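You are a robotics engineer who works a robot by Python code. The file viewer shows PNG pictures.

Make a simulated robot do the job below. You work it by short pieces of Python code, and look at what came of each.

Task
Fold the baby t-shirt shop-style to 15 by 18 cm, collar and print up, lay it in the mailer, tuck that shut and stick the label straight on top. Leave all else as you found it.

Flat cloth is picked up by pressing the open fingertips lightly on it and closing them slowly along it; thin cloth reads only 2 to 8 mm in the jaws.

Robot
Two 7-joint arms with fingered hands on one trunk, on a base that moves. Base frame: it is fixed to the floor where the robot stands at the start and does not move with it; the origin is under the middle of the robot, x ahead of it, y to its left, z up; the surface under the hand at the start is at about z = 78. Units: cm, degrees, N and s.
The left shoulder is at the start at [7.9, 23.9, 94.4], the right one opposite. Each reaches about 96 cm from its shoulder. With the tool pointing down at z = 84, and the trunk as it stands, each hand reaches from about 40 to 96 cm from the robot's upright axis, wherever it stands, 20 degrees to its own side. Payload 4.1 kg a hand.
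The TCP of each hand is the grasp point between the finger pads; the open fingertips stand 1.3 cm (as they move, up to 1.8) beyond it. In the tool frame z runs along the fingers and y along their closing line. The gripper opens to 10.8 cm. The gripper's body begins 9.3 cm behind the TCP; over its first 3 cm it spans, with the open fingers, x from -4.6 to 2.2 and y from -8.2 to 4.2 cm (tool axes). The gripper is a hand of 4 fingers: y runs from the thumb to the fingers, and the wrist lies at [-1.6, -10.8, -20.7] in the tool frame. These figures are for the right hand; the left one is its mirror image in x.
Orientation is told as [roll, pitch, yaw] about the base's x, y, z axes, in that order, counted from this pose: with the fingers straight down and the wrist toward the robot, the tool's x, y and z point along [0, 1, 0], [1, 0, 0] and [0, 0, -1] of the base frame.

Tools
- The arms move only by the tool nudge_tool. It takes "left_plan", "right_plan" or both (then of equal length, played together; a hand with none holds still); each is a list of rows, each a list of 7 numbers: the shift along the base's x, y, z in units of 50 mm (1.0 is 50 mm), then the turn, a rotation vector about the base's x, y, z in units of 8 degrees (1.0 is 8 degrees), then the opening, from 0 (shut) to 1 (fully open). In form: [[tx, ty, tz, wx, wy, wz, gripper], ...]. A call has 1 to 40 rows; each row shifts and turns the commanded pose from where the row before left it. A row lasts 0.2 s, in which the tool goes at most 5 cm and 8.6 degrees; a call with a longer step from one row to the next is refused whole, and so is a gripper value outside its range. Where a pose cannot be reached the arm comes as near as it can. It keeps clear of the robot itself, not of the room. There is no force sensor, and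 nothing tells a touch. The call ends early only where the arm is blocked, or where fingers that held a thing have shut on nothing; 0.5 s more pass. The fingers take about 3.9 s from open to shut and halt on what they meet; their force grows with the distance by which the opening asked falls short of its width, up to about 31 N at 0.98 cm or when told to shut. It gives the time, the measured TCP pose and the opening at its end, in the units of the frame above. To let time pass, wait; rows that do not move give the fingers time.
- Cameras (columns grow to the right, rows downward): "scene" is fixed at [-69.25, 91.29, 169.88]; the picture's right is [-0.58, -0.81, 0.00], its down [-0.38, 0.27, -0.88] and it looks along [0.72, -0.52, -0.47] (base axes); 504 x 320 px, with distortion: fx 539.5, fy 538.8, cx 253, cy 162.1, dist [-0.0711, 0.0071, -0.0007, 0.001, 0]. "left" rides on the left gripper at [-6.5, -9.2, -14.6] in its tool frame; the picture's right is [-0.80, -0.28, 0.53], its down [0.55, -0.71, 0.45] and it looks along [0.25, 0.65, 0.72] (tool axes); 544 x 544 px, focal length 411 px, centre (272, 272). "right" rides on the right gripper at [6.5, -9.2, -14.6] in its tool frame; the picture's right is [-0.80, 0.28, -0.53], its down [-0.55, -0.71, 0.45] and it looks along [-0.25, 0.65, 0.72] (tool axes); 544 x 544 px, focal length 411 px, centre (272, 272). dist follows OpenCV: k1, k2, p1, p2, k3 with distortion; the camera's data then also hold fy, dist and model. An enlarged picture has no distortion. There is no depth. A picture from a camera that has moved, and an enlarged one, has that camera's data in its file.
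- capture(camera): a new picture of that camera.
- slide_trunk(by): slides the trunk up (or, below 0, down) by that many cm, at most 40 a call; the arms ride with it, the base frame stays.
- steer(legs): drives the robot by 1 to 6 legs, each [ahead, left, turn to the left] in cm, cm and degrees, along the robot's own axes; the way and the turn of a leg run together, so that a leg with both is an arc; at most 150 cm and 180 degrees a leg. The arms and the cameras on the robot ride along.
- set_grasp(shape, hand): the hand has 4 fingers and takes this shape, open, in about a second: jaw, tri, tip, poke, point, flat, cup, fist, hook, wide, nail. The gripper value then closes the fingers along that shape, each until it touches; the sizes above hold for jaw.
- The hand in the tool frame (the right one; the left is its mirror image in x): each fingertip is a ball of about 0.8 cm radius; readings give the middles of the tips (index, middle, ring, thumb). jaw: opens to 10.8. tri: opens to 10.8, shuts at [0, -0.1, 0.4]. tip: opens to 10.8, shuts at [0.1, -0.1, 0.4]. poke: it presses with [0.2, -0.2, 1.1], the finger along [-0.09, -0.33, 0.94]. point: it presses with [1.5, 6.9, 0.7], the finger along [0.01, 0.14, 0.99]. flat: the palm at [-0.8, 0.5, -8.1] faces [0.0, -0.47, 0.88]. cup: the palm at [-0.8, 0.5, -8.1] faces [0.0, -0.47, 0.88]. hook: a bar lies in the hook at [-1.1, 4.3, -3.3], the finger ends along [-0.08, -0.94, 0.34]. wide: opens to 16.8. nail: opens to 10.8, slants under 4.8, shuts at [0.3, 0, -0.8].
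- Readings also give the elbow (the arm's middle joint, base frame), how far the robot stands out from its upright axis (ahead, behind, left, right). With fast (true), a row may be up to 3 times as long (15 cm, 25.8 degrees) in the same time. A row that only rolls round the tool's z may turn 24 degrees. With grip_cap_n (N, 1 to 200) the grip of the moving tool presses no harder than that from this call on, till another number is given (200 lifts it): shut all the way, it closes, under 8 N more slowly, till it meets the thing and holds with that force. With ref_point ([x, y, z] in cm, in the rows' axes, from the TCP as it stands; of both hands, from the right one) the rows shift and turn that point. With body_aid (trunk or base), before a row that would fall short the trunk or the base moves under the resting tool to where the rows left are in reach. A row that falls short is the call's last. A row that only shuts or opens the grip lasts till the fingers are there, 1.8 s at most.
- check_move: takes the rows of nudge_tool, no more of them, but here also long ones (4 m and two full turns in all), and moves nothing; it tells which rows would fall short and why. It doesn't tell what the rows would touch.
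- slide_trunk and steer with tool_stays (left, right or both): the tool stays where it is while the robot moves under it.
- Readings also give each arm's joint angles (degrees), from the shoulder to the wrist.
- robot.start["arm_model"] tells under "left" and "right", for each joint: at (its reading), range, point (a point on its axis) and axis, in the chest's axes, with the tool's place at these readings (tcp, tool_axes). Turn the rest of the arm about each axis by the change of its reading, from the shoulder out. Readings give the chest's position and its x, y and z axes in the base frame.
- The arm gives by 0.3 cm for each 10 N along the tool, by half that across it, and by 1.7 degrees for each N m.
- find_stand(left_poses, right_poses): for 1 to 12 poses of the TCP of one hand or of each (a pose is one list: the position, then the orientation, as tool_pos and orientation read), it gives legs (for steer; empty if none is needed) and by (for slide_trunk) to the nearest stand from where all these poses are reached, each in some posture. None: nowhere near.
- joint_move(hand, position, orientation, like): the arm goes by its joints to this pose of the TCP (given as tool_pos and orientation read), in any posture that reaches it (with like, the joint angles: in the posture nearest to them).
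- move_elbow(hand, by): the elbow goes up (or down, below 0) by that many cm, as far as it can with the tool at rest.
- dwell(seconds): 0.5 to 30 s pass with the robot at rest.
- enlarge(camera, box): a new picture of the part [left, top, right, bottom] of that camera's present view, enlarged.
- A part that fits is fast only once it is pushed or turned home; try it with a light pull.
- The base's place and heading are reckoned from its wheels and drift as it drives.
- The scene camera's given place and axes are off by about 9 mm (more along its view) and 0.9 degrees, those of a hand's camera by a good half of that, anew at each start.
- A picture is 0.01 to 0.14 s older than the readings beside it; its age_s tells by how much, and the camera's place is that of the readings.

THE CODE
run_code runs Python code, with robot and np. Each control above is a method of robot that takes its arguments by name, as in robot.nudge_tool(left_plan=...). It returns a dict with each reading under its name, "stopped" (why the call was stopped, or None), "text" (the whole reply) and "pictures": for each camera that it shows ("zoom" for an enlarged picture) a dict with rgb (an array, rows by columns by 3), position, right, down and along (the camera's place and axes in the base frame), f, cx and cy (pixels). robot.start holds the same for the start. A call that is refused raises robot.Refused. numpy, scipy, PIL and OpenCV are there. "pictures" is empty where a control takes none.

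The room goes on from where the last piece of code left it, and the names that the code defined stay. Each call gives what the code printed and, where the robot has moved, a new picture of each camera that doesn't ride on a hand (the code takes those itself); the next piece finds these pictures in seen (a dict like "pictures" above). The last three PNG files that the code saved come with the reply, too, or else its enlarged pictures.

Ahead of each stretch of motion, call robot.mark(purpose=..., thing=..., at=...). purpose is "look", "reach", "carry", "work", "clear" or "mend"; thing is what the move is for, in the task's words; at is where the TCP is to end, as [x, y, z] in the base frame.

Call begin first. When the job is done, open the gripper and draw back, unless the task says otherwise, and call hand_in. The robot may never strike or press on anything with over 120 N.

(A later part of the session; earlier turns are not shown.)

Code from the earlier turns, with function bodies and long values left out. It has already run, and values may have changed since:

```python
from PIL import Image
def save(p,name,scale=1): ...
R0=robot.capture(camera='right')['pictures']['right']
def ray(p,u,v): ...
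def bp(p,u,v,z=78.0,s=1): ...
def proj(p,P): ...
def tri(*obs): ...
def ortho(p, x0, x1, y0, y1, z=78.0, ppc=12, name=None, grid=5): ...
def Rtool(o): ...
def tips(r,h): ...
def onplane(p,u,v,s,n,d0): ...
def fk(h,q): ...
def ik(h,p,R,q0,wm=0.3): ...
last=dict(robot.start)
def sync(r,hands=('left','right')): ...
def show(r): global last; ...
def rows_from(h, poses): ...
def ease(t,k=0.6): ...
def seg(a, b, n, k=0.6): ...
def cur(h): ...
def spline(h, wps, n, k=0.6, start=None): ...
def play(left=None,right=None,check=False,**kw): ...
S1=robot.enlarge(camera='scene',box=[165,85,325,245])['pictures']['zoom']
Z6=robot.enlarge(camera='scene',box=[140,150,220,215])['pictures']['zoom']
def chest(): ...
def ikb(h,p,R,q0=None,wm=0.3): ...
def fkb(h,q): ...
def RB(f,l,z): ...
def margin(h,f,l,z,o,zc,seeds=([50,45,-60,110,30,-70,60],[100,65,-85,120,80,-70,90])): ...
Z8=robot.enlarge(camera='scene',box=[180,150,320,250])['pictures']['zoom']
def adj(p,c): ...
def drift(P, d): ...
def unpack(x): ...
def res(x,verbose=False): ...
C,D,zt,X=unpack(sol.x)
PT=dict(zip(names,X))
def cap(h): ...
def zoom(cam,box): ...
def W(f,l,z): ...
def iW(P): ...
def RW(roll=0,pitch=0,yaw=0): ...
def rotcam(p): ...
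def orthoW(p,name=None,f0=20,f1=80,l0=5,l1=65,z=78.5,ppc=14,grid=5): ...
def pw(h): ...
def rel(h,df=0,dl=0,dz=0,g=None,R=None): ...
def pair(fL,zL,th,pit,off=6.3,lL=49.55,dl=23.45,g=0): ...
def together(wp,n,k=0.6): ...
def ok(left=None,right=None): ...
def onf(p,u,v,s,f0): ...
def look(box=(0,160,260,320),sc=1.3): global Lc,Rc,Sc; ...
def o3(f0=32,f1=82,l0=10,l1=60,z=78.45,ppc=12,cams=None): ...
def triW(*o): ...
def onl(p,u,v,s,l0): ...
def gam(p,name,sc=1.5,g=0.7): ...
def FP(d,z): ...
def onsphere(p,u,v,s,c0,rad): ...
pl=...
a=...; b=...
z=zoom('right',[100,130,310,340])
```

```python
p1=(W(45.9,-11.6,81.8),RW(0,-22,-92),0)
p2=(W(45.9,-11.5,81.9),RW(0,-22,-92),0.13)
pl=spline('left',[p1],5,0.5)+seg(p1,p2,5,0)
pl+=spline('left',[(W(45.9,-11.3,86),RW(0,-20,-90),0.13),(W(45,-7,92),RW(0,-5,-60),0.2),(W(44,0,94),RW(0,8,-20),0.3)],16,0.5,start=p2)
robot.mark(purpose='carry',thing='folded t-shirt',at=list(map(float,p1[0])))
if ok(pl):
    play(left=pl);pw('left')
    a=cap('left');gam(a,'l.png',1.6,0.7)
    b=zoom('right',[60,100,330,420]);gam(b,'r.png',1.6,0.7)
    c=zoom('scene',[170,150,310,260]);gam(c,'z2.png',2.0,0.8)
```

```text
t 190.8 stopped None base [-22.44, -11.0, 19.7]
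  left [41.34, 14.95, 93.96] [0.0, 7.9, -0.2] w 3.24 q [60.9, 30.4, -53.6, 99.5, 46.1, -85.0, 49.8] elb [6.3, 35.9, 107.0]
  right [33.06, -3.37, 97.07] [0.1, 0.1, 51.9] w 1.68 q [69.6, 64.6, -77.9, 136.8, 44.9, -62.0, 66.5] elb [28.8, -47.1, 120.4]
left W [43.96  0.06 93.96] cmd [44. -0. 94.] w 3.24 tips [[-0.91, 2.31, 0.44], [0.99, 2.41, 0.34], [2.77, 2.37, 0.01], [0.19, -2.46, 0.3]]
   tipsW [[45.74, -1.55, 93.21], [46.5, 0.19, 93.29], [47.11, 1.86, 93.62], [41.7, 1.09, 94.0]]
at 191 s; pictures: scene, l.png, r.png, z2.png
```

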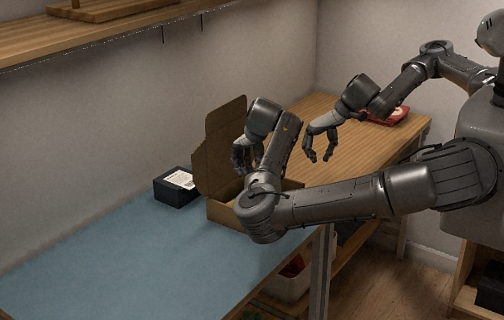

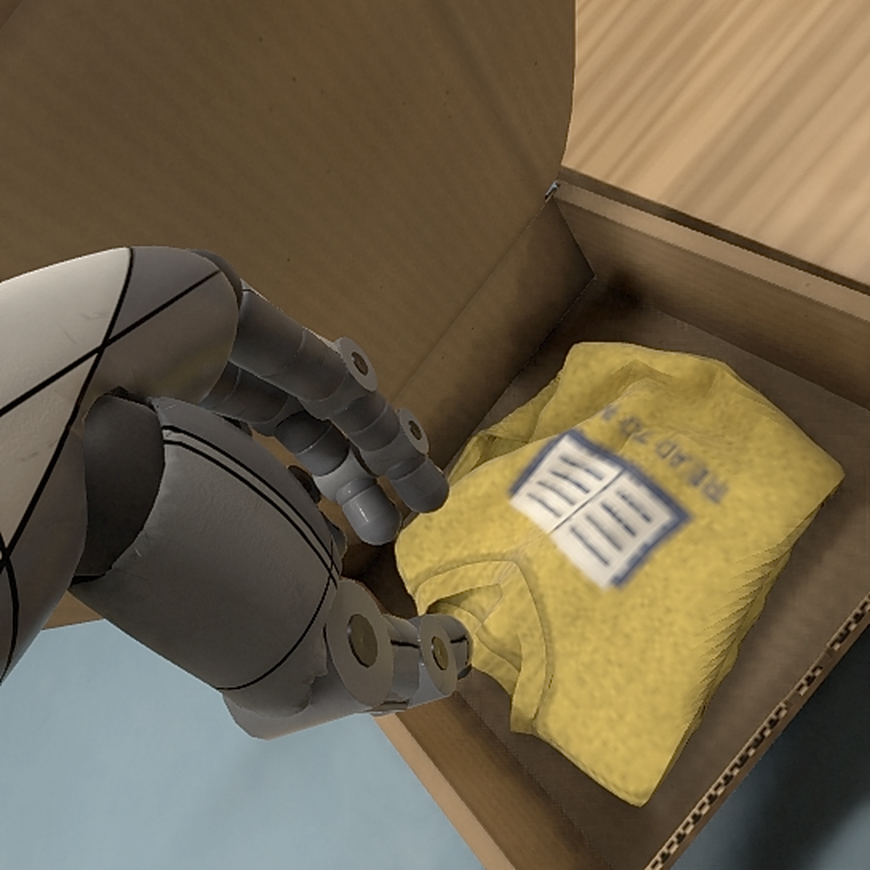

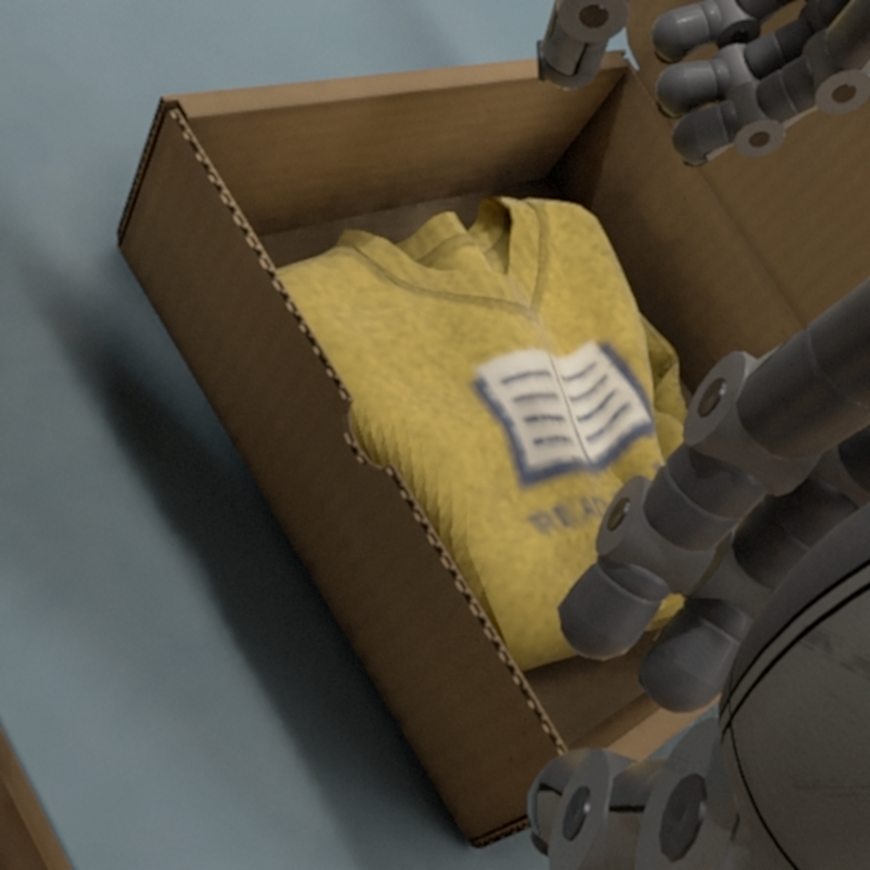

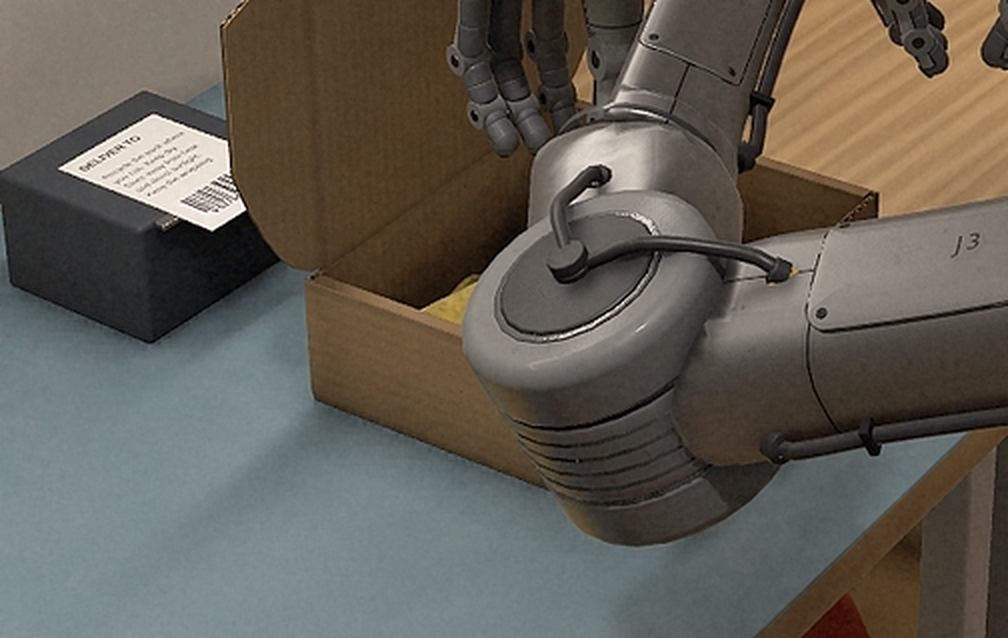

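```python
for n,u,v in (('collar n',(513,730),(345,231)),('collar V',(517,558),(533,313)),('book top mid',(554,531),(553,355)),('book bot mid',(628,470),(597,470)),('book far top',(511,490),(598,341)),('book far bot',(568,432),(650,425)),('book near top',(606,590),(474,367)),('book near bot',(690,517),(520,483)),('far sh',(398,545),(590,210)),('box bl floor',(0,0),(556,178))):
    if u[0]:print(n,triW((a,*u,1.6),(b,*v,1.6)))
for n,p,uv,z in (('fl bot',b,(119,243),78.15),('fr bot',b,(474,846),78.15),('fl top',b,(164,98),85.3),('bl top',b,(622,51),85.3),('br top',a,(559,181),85.3),('br floor',a,(595,274),78.4),('near sh',a,(643,803),79.8),('fold near',a,(843,470),79.6),('fold far',a,(573,344),80),('fold mid',a,(722,362),80.5)):
    print(n,iW(bp(p,*uv,z,1.6)))
o3(f0=32,f1=60,l0=-20,l1=12,z=80.3,ppc=24,cams=[a,b])
```

```text
collar n (array([43.3 ,  5.76, 78.9 ]), [0.01, 0.01])
collar V (array([47.66, -0.44, 80.89]), [0.02, 0.02])
book top mid (array([46.8 , -2.58, 81.56]), [0.02, 0.02])
book bot mid (array([46.42, -7.03, 80.6 ]), [0.14, 0.14])
book far top (array([49.98, -2.55, 80.99]), [0.24, 0.24])
book far bot (array([49.44, -6.57, 81.44]), [0.1, 0.1])
book near top (array([43.31, -2.08, 81.46]), [0.04, 0.04])
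book near bot (array([42.6 , -6.67, 81.29]), [0.08, 0.08])
far sh (array([52.97,  3.15, 81.48]), [0.03, 0.03])
fl bot [35.36  7.34 78.15]
fr bot [ 35.96 -16.28  78.15]
fl top [35.36  7.51 85.3 ]
bl top [55.74  8.02 85.3 ]
br top [ 56.57 -15.99  85.3 ]
br floor [ 56.16 -15.18  78.4 ]
near sh [37.4   3.41 79.8 ]
fold near [ 39.64 -12.1   79.6 ]
fold far [ 53.33 -10.73  80.  ]
fold mid [ 46.19 -13.42  80.5 ]
at 191 s; pictures: o.png
```

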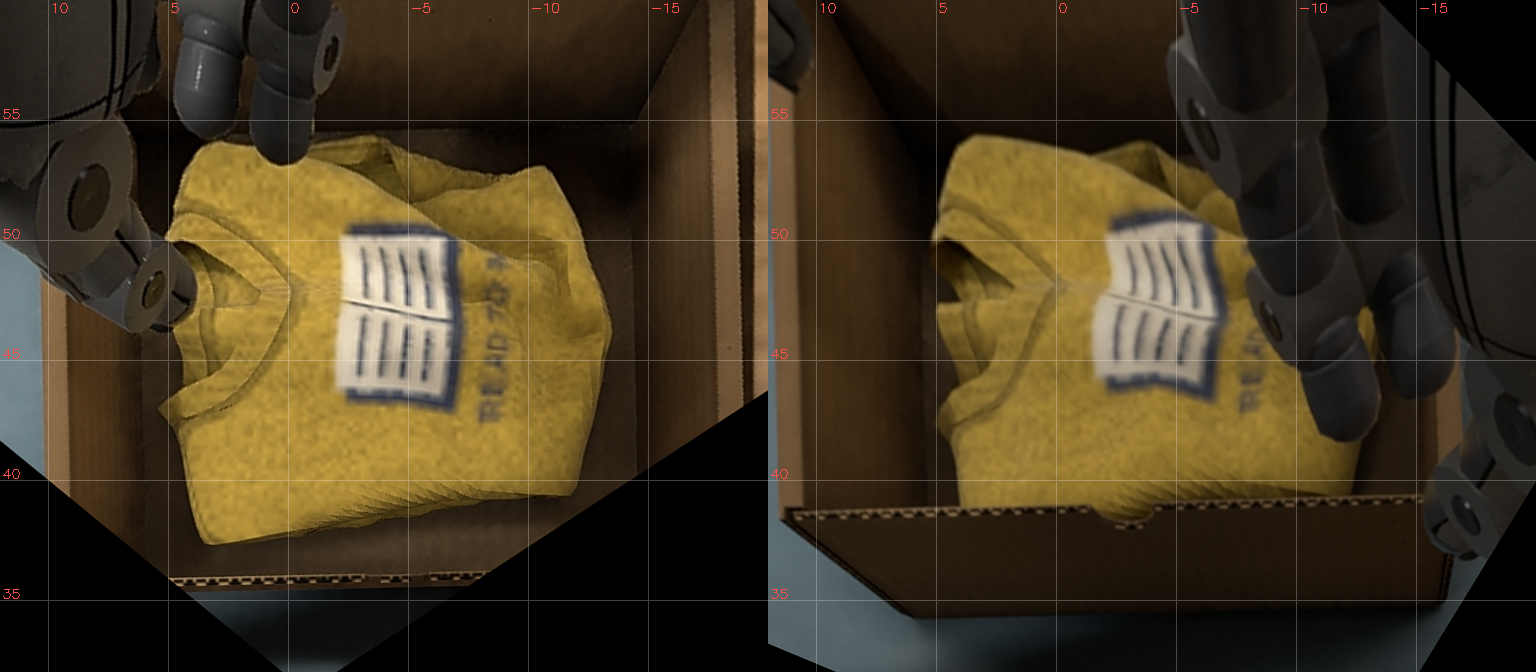

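```python
z=zoom('left',[235,195,544,515]);gam(z,'l.png',2.0,0.62)
z2=zoom('right',[130,160,300,320]);gam(z2,'r.png',1.8,0.62)
```

```text
at 191 s; pictures: l.png, r.png
```

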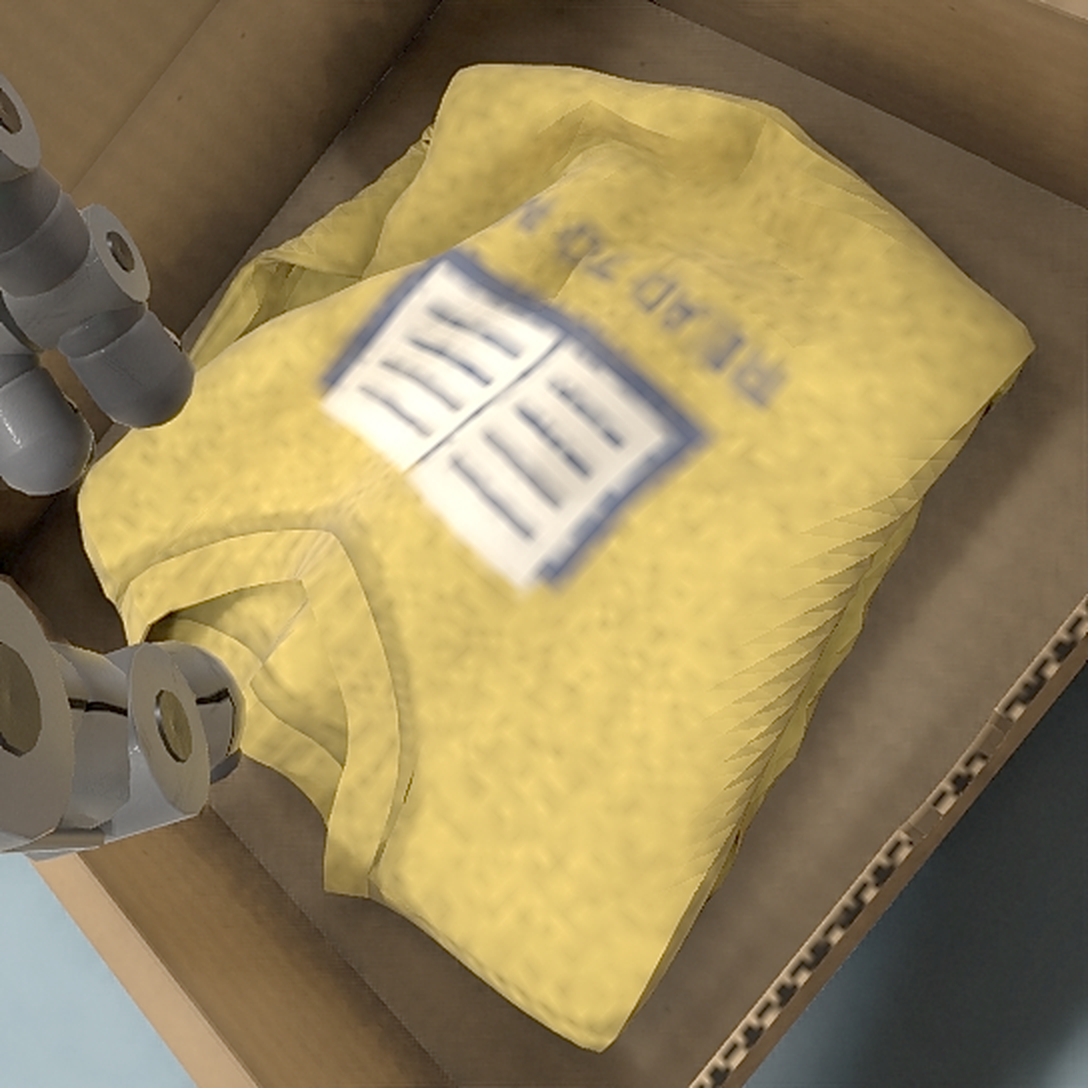

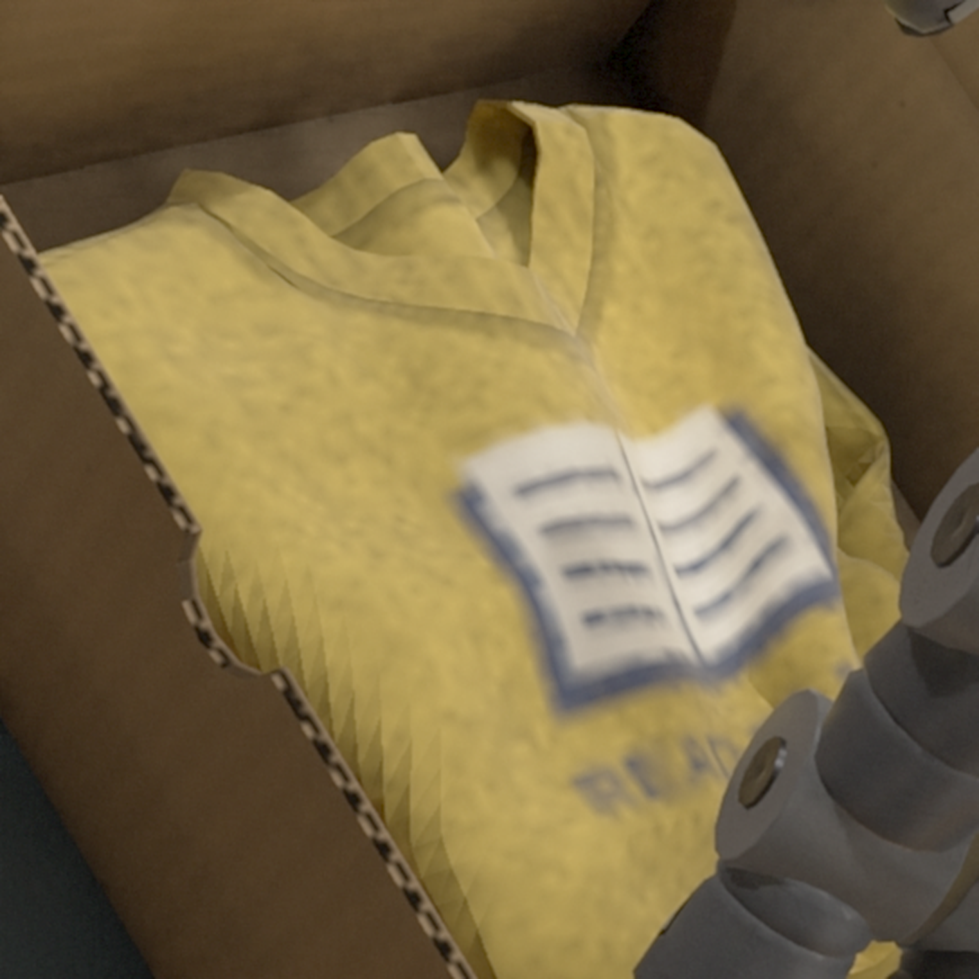

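```python
ya=-22;d=np.array([np.cos(np.radians(ya)),np.sin(np.radians(ya))])
F0=np.array([48.9,-7.0])   # between index and middle, at the start
def SP(cd,zt,zf):
    T=F0-4.2*d; c_=T+d*cd/2; pit=-np.degrees(np.arcsin((zf-zt+0.12)/cd))
    return (W(c_[0],c_[1],(zt+zf)/2+0.36),RW(0,pit,ya),(cd-1.6)/10.8)
s0=SP(4.2,80.2,81.1);s1=SP(7.0,80.2,80.7)
pl=spline('left',[(s0[0]+W(0,0,4),s0[1],s0[2]),s0],11,0.6)+seg(s0,s1,7,0.2)
pl+=spline('left',[(s1[0]+W(0,0,3.5),s1[1],s1[2]),(W(43,0,94),RW(0,6,-15),0.4)],10,0.5,start=s1)
robot.mark(purpose='work',thing='folded t-shirt',at=list(map(float,s1[0])))
if ok(pl):
    play(left=pl);pw('left')
    a=zoom('left',[215,175,544,520]);gam(a,'l.png',1.8,0.62)
    b=zoom('right',[60,100,330,420]);gam(b,'r.png',1.6,0.65)
    o3(f0=32,f1=60,l0=-20,l1=12,z=80.0,ppc=24,cams=[a,b])
```

```text
t 197.0 stopped None base [-22.44, -11.0, 19.7]
  left [40.42, 14.52, 93.93] [0.1, 5.8, 4.7] w 4.37 q [59.1, 30.2, -53.8, 103.0, 41.1, -87.6, 56.4] elb [5.7, 35.9, 105.9]
  right [33.07, -3.38, 97.04] [0.1, 0.1, 51.9] w 1.68 q [69.5, 64.5, -77.9, 136.7, 44.9, -62.0, 66.5] elb [28.8, -47.1, 120.4]
left W [42.95 -0.03 93.93] cmd [43.  0. 94.] w 4.37 tips [[-0.92, 2.87, 0.37], [1.04, 2.95, 0.4], [2.69, 3.01, -0.02], [0.25, -2.89, 0.3]]
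   tipsW [[45.43, -1.65, 93.27], [46.01, 0.22, 93.24], [46.54, 1.79, 93.65], [40.21, 0.97, 93.92]]
at 197 s; pictures: scene, l.png, r.png, o.png
```

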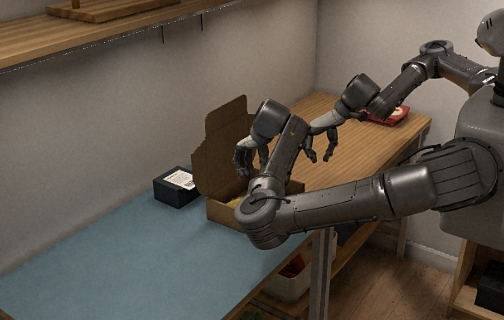

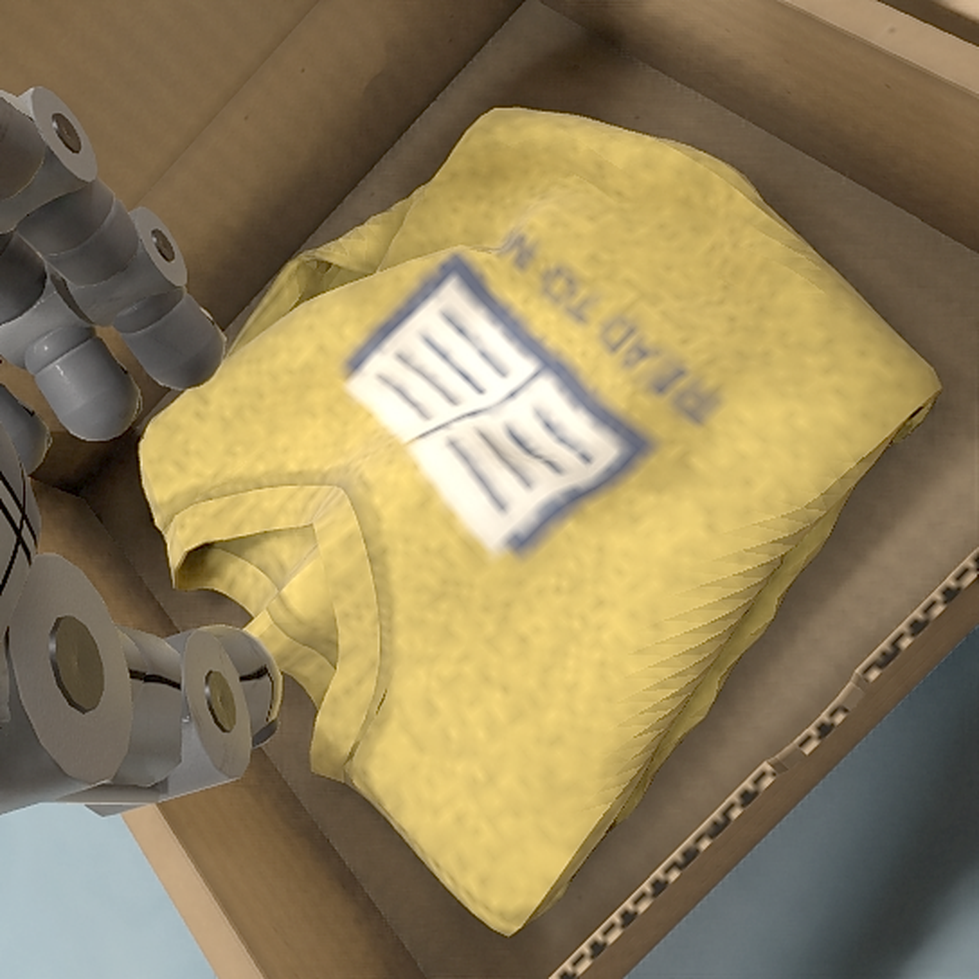

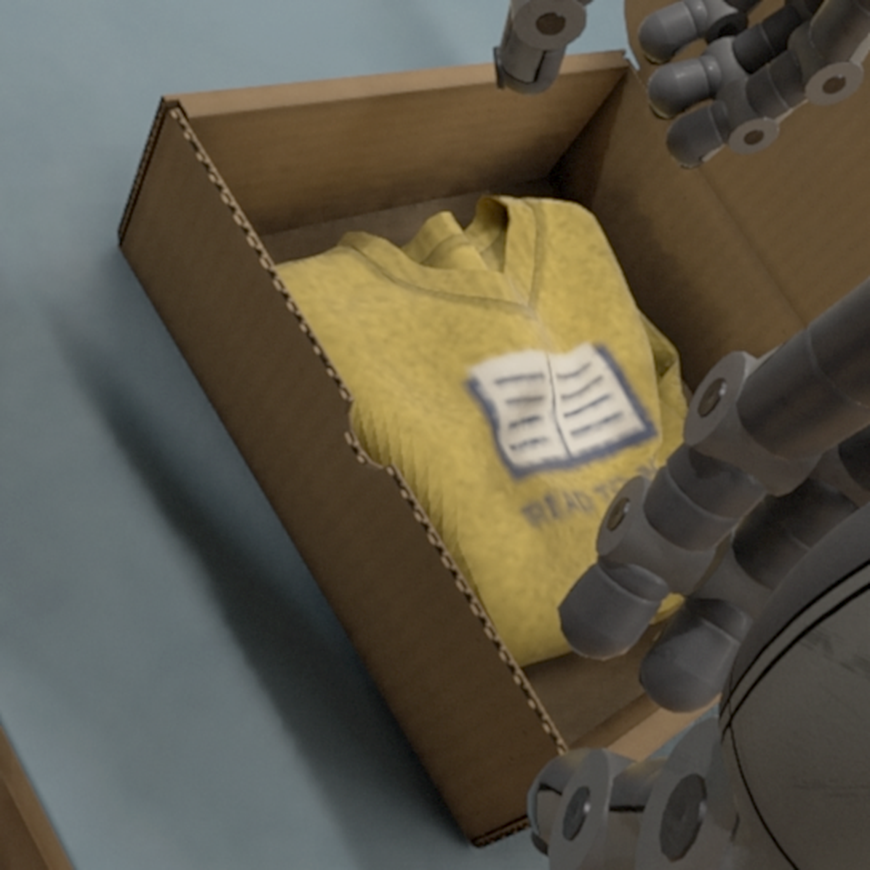

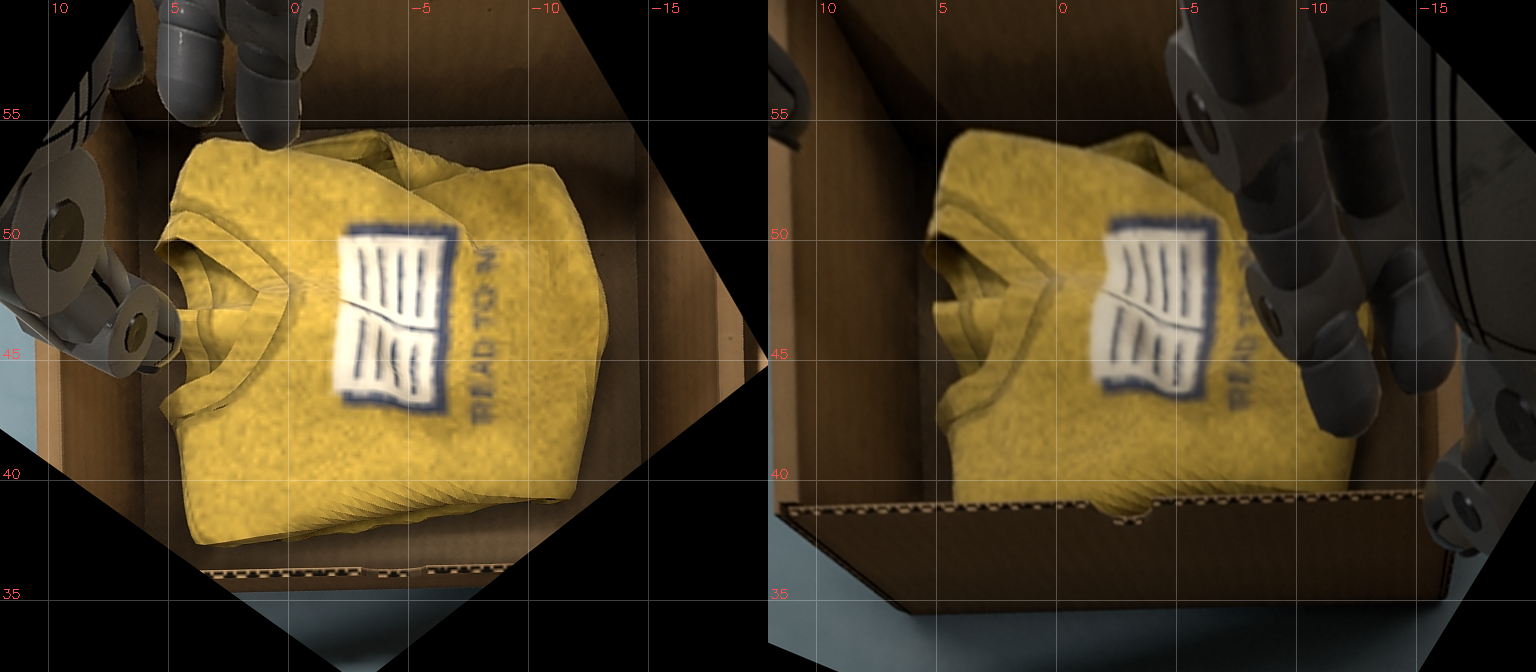

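```python
b2=zoom('right',[170,160,300,290]);gam(b2,'r.png',1.8,0.6)
a2=zoom('left',[270,220,420,370]);gam(a2,'l.png',1.8,0.6)
print(triW((a,292,260,1.8),(b,678,347,1.6)),triW((a,143,440,1.8),(b,592,210,1.6)))
```

```text
(array([54.17, -3.64, 80.51]), [0.02, 0.02]) (array([52.97,  3.14, 81.48]), [0.1, 0.1])
at 197 s; pictures: r.png, l.png
```

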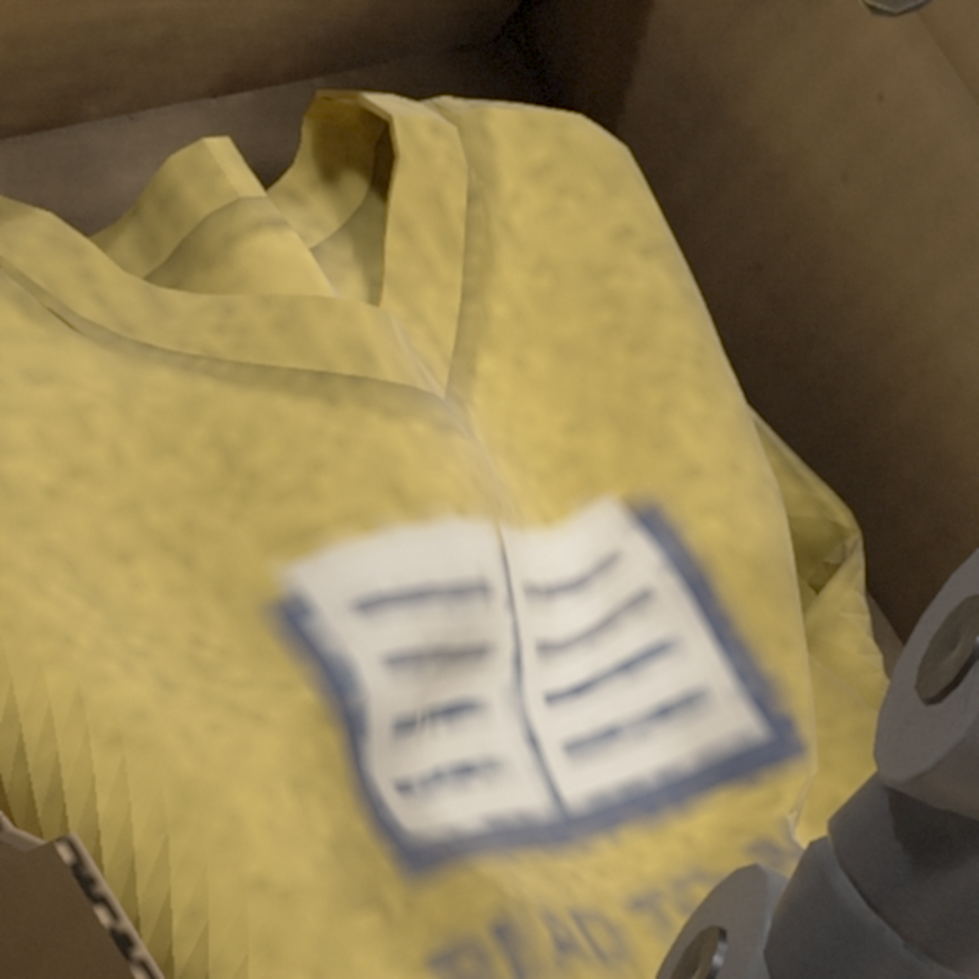

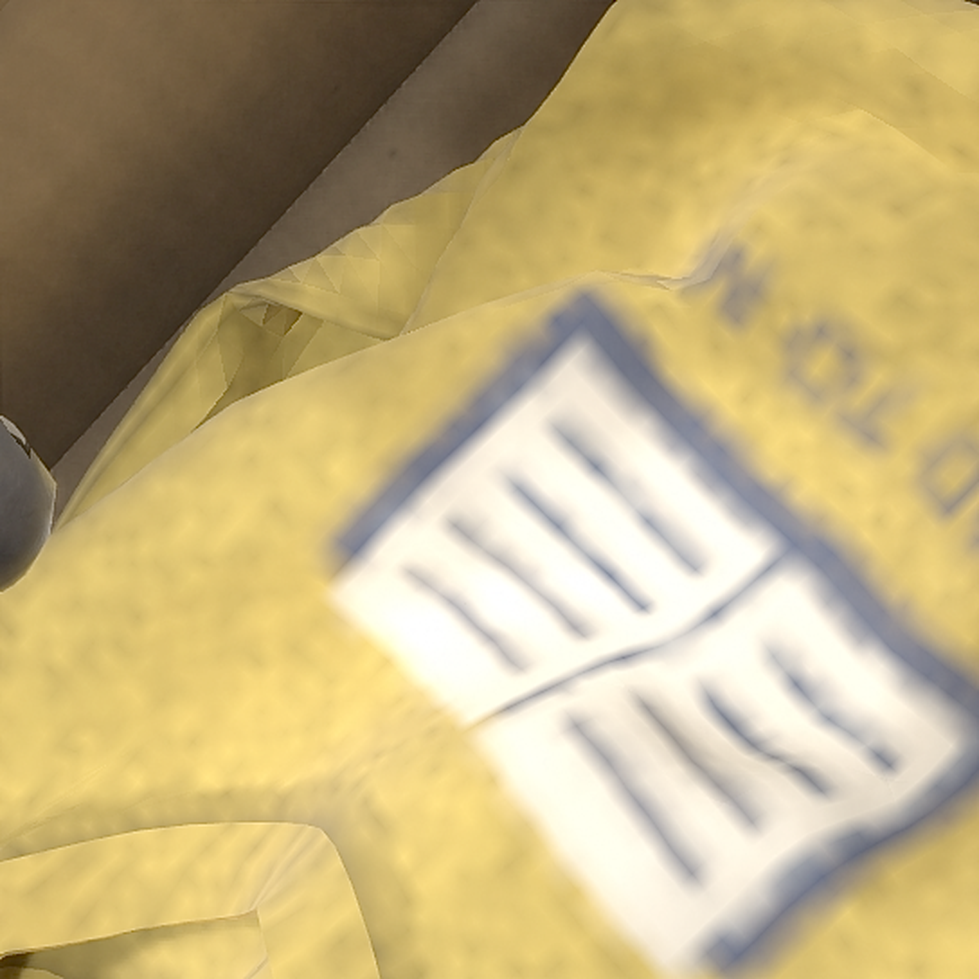

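```python
S1c=adj(S1,C['s']);R0c=adj(R0,C['r']);Z8c=adj(Z8,C['s']);Z6c=adj(Z6,C['s'])
print('hinge',iW(bp(S1c,336,456,85.3,2)),iW(bp(S1c,516,337,85.3,2)))
for n,uv,l0 in (('crease L',(329,212),7.7),('crease R',(503,120),-13.8),('flap L',(327,140),7.6),('flap R',(502,65),-13.7),('wingL root',(327,222),7.8),('wingR root',(507,124),-13.9)):
    print(n,onl(S1c,*uv,2,l0))
for f0 in (56.2,56.8,57.4):
    print(f0,[onf(S1c,*uv,2,f0).round(1) for uv in((329,212),(503,120),(345,111),(483,45))])
for f0 in (54,55,56,57):
    print(f0,'wings',[onf(S1c,*uv,2,f0).round(1) for uv in((268,287),(275,365),(290,420),(315,448),(553,126),(555,210),(540,285))])
print(iW(PT['wing']))
Sn=zoom('scene',[170,85,290,215]);gam(Sn,'z2.png',2.4,0.7)
R_=cap('right');gam(R_,'r.png',1.5,0.6);L_=cap('left');gam(L_,'l.png',1.5,0.6)
```

```text
hinge [56.14  8.18 85.3 ] [ 55.91 -14.52  85.3 ]
crease L [ 55.77   7.7  105.48]
crease R [ 56.29 -13.8  104.86]
flap L [ 55.63   7.6  111.01]
flap R [ 56.21 -13.7  109.5 ]
wingL root [ 55.93   7.8  104.69]
wingR root [ 55.98 -13.9  104.56]
56.2 [array([ 56.2,   7.2, 105.2]), array([ 56.2, -13.7, 104.9]), array([ 56.2,   4.9, 112.1]), array([ 56.2, -11.3, 111.9])]
56.8 [array([ 56.8,   6.6, 104.7]), array([ 56.8, -14.5, 104.5]), array([ 56.8,   4.2, 111.7]), array([ 56.8, -12.1, 111.5])]
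57.4 [array([ 57.4,   5.9, 104.3]), array([ 57.4, -15.3, 104.1]), array([ 57.4,   3.5, 111.4]), array([ 57.4, -12.9, 111.1])]
54 wings [array([ 54. ,  16.3, 103.7]), array([54. , 16.2, 97.6]), array([54. , 15.1, 92.6]), array([54. , 12.7, 89.1]), array([ 54. , -17.3, 103.7]), array([ 54. , -17.5,  96.2]), array([ 54. , -15.3,  90.3])]
55 wings [array([ 55. ,  15.3, 103. ]), array([55. , 15.2, 96.8]), array([55. , 14.1, 91.7]), array([55. , 11.7, 88.2]), array([ 55. , -18.7, 102.9]), array([ 55. , -18.9,  95.4]), array([ 55. , -16.7,  89.5])]
56 wings [array([ 56. ,  14.2, 102.2]), array([56. , 14.1, 96. ]), array([56. , 13. , 90.9]), array([56. , 10.6, 87.3]), array([ 56. , -20.2, 102.2]), array([ 56. , -20.4,  94.6]), array([ 56. , -18.1,  88.6])]
57 wings [array([ 57. ,  13.2, 101.5]), array([57. , 13.1, 95.2]), array([57., 12., 90.]), array([57. ,  9.5, 86.4]), array([ 57. , -21.6, 101.4]), array([ 57. , -21.8,  93.8]), array([ 57. , -19.5,  87.7])]
[ 55.72 -19.82 102.46]
at 197 s; pictures: z2.png, r.png, l.png
```

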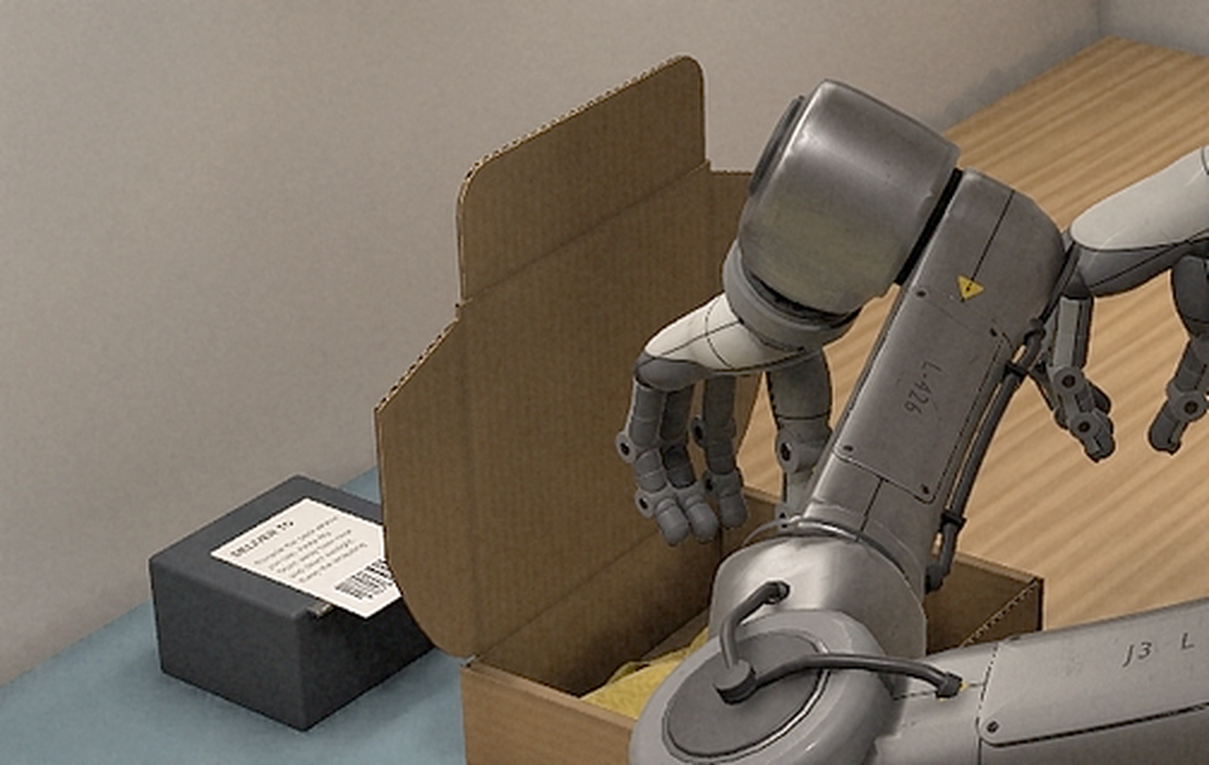

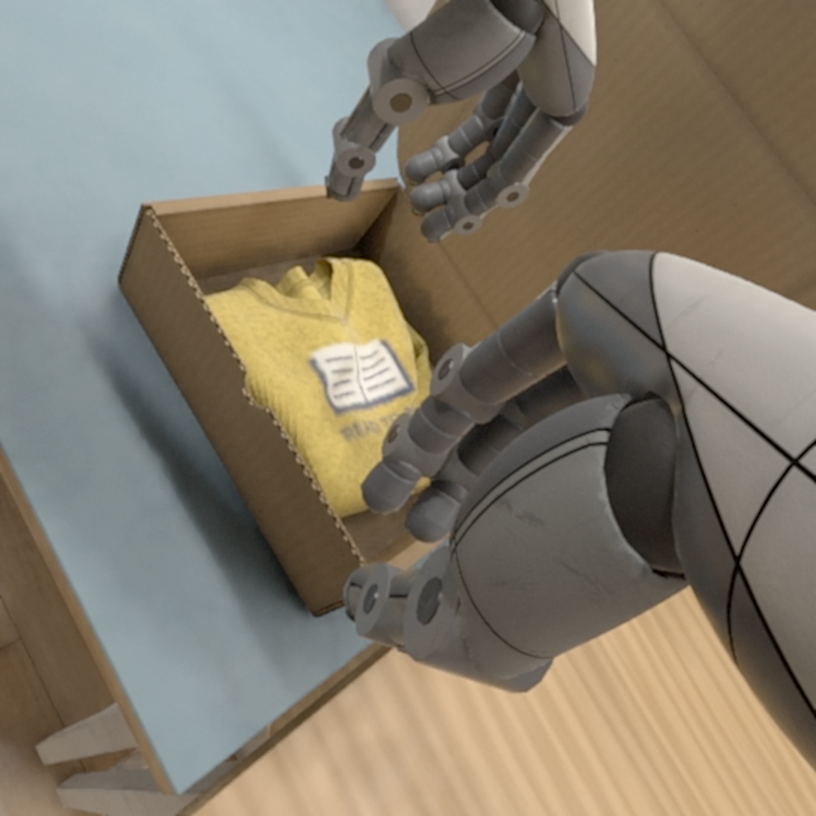

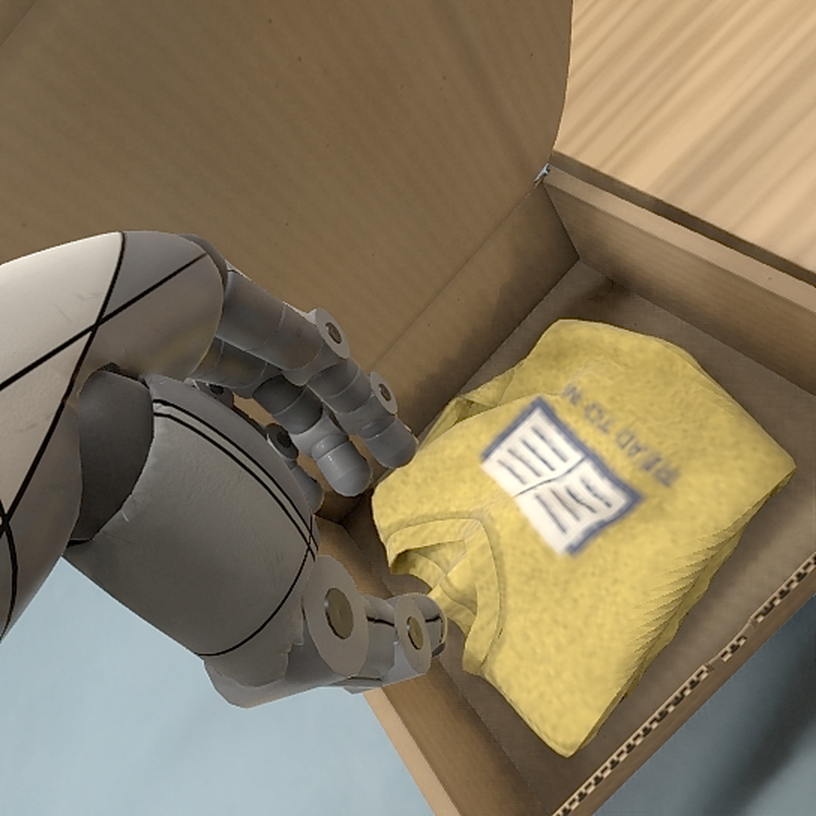

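```python
Sc=cap('scene'); save(Sc,'s.png',2)
Lc=cap('left'); save(Lc,'l.png',1.6)
Rc=cap('right'); save(Rc,'r.png',1.6)
pw('left'); pw('right')
```

```text
left W [42.95 -0.03 93.93] cmd [43.  0. 94.] w 4.37 tips [[-0.92, 2.87, 0.37], [1.04, 2.95, 0.4], [2.69, 3.01, -0.02], [0.25, -2.89, 0.3]]
   tipsW [[45.43, -1.65, 93.27], [46.01, 0.22, 93.24], [46.54, 1.79, 93.65], [40.21, 0.97, 93.92]]
right W [ 29.97 -14.38  97.04] cmd [ 29.97 -14.35  97.05] w 1.68 tips [[0.76, 1.65, 0.4], [-1.04, 1.71, 0.4], [-2.73, 1.6, 0.05], [-0.05, -1.58, 0.28]]
   tipsW [[30.96, -12.86, 96.64], [31.97, -14.35, 96.64], [32.78, -15.84, 96.98], [28.66, -15.26, 96.76]]
at 197 s; pictures: s.png, l.png, r.png
```

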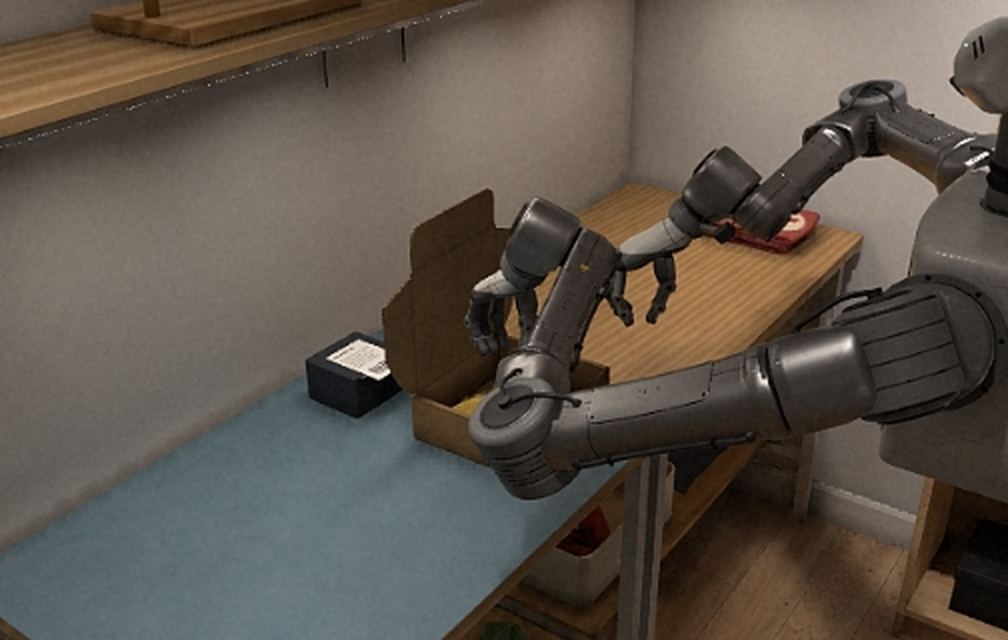

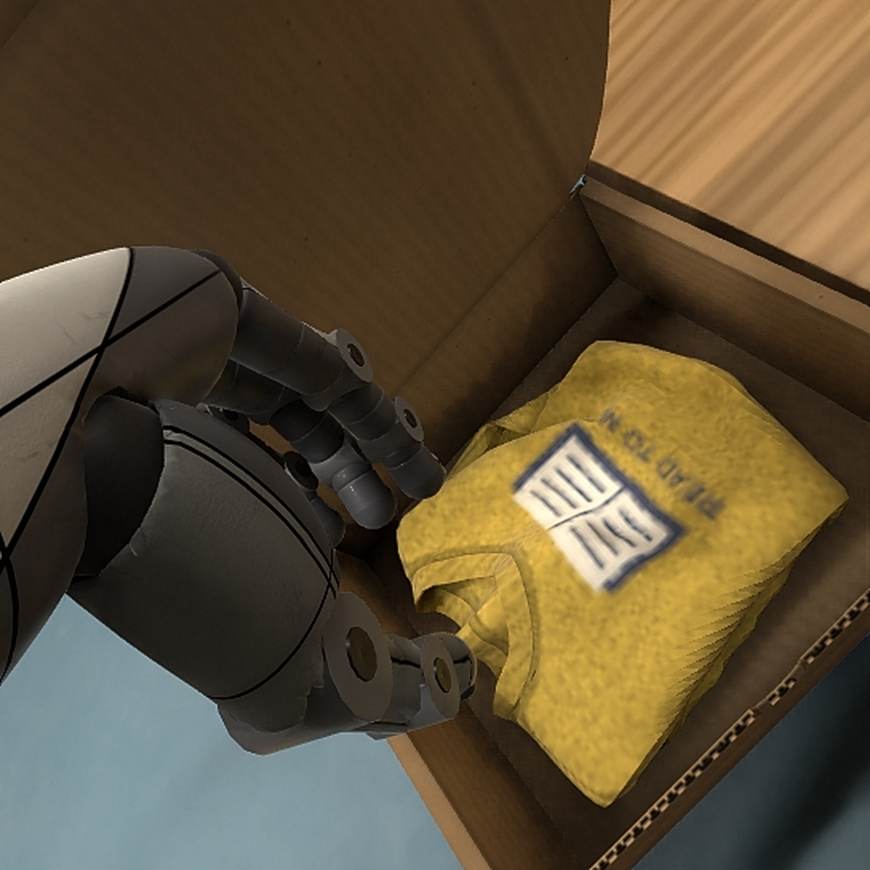

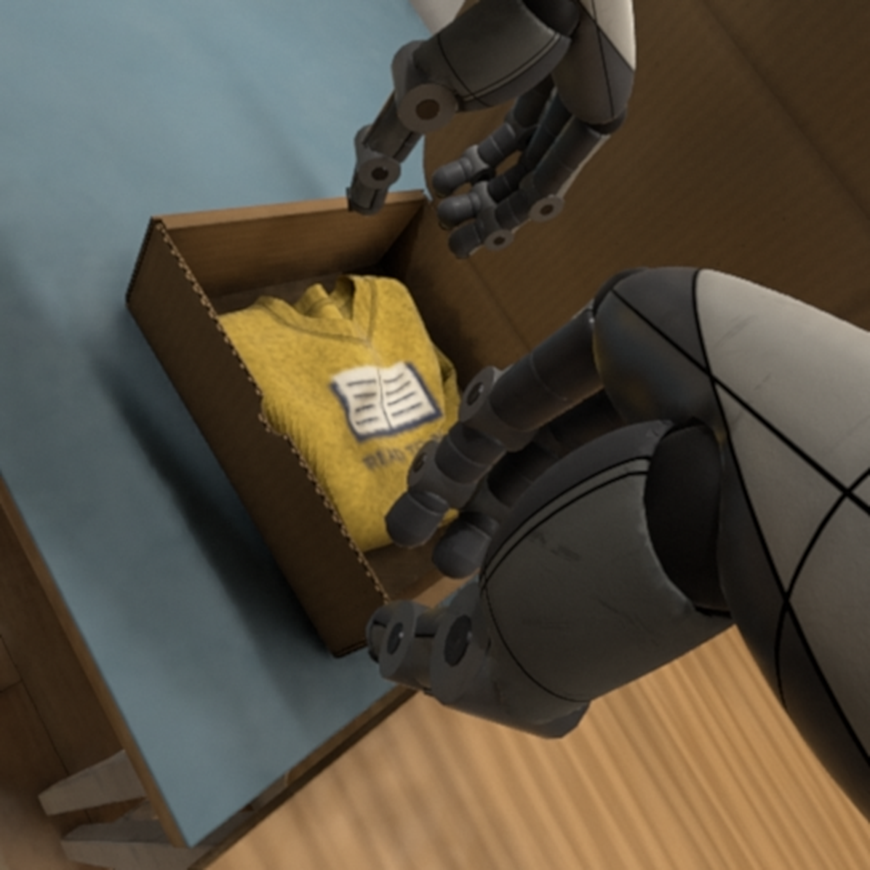

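```python
Sz=zoom('scene',[175,85,285,225]); gam(Sz,'z.png',1.6,0.6)
print(Sz['rgb'].shape)
print(robot.start['arm_model']['left'])
print(last['text'])
```

```text
(319, 504, 3)
{'at': [24.17, 86.97, 17.72, 125.6, 87.27, -96.65, 40.92], 'range': [[-66.0, 170.0], [-23.0, 147.0], [-147.0, 147.0], [2.0, 144.0], [-164.0, 164.0], [-115.0, 115.0], [-172.0, 172.0]], 'point': [[6.67, 16.42, 0.08], [7.56, 23.72, 0.28], [9.19, 35.09, 0.02], [15.35, 61.32, 1.5], [22.66, 56.81, 8.41], [37.88, 47.11, 23.26], [41.22, 47.12, 18.88]], 'axis': [[0.001, -0.9549, -0.297], [0.911, -0.1216, 0.3941], [-0.1416, -0.9897, 0.0219], [0.6463, -0.1092, -0.7552], [-0.5273, 0.6515, -0.5454], [-0.5202, -0.7551, -0.3991], [-0.6063, -0.0027, 0.7953]], 'slides': [False, False, False, False, False, False, False], 'tcp': [48.82, 45.55, 2.62], 'tool_axes': [[-0.0011, 1.0, 0.0026], [1.0, 0.001, 0.0056], [0.0056, 0.0026, -1.0]]}
time_s: 197.0
left_tool_pos: [40.42, 14.52, 93.93]
left_orientation: [0.1, 5.8, 4.7]
left_grip_width: 4.37
left_shape: jaw
left_fingertips: [[-0.92, 2.87, 0.37], [1.04, 2.95, 0.4], [2.69, 3.01, -0.02], [0.25, -2.89, 0.3]]
left_joint angles: [59.1, 30.2, -53.8, 103.0, 41.1, -87.6, 56.4]
left_elbow: [5.7, 35.9, 105.9]
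right_tool_pos: [33.07, -3.38, 97.04]
right_orientation: [0.1, 0.1, 51.9]
right_grip_width: 1.68
right_shape: jaw
right_fingertips: [[0.76, 1.65, 0.4], [-1.04, 1.71, 0.4], [-2.73, 1.6, 0.05], [-0.05, -1.58, 0.28]]
right_joint angles: [69.5, 64.5, -77.9, 136.7, 44.9, -62.0, 66.5]
right_elbow: [28.8, -47.1, 120.4]
left joints allow a turn about the tool's z of: [130.0, -140.0]
trunk travel left (down, up): [-70.8, 23.2]
robot x, y, heading: [-22.44, -11.0, 19.7]
stands out: [75.0, 29.0, 42.0, 59.0]
chest position: [-21.69, -11.05, 120.13]
chest axes: [[0.9402, 0.3405, -0.0045], [-0.3405, 0.9402, 0.0007], [0.0044, 0.0008, 1.0]]
at 197 s; pictures: z.png
```

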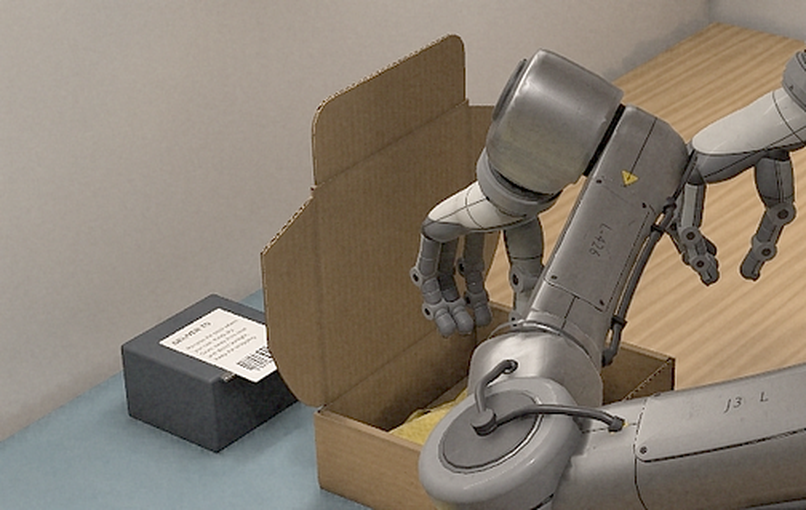

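```python
import cv2
from PIL import ImageDraw
BY=1.6
def BX(a,b,z,o=None):
    # box frame: origin hinge middle, a forward(away), b left
    o=B0 if o is None else o
    c,s=np.cos(np.radians(o[2])),np.sin(np.radians(o[2]))
    return W(o[0]+c*a-s*b,o[1]+s*a+c*b,z)
B0=(56.1,-4.0,1.6)
def plane_img(p,fn,u0,u1,v0,v1,ppc=22,g=0.55,grid=2):
    us=np.arange(int(abs(u1-u0)*ppc))/ppc*np.sign(u1-u0)+u0; vs=np.arange(int(abs(v1-v0)*ppc))/ppc*np.sign(v1-v0)+v0
    o=fn(0,0);du=fn(1,0)-o;dv=fn(0,1)-o
    U,V=np.meshgrid(us,vs);P=o+U[...,None]*du+V[...,None]*dv
    uv=proj(p,P.reshape(-1,3)).reshape(*U.shape,2).astype(np.float32)
    im=cv2.remap(np.asarray(p['rgb']).astype(np.uint8),uv[...,0],uv[...,1],cv2.INTER_CUBIC)
    im=Image.fromarray(np.clip((im/255.)**g*255,0,255).astype(np.uint8));d=ImageDraw.Draw(im)
    for u in range(int(np.ceil(min(u0,u1))),int(max(u0,u1))+1):
        if u%grid==0:
            x=abs(u-u0)*ppc;d.text((x+1,0),str(u),fill=(0,255,255))
            for v in range(int(np.ceil(min(v0,v1))),int(max(v0,v1))+1):
                if v%grid==0: y=abs(v-v0)*ppc;d.ellipse([x-1,y-1,x+1,y+1],fill=(0,255,255))
    for v in range(int(np.ceil(min(v0,v1))),int(max(v0,v1))+1):
        if v%grid==0:d.text((0,abs(v-v0)*ppc),str(v),fill=(0,255,255))
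    return im
fn=lambda b,h:BX(-0.1,b,85.3+h)
Sz=zoom('scene',[180,88,280,215])
for p,n in((Sz,'a.png'),(Lc,'b.png'),(Rc,'c.png')):
    plane_img(p,fn,20,-20,29,-3).save(n)
```

```text
at 197 s; pictures: a.png, b.png, c.png
```

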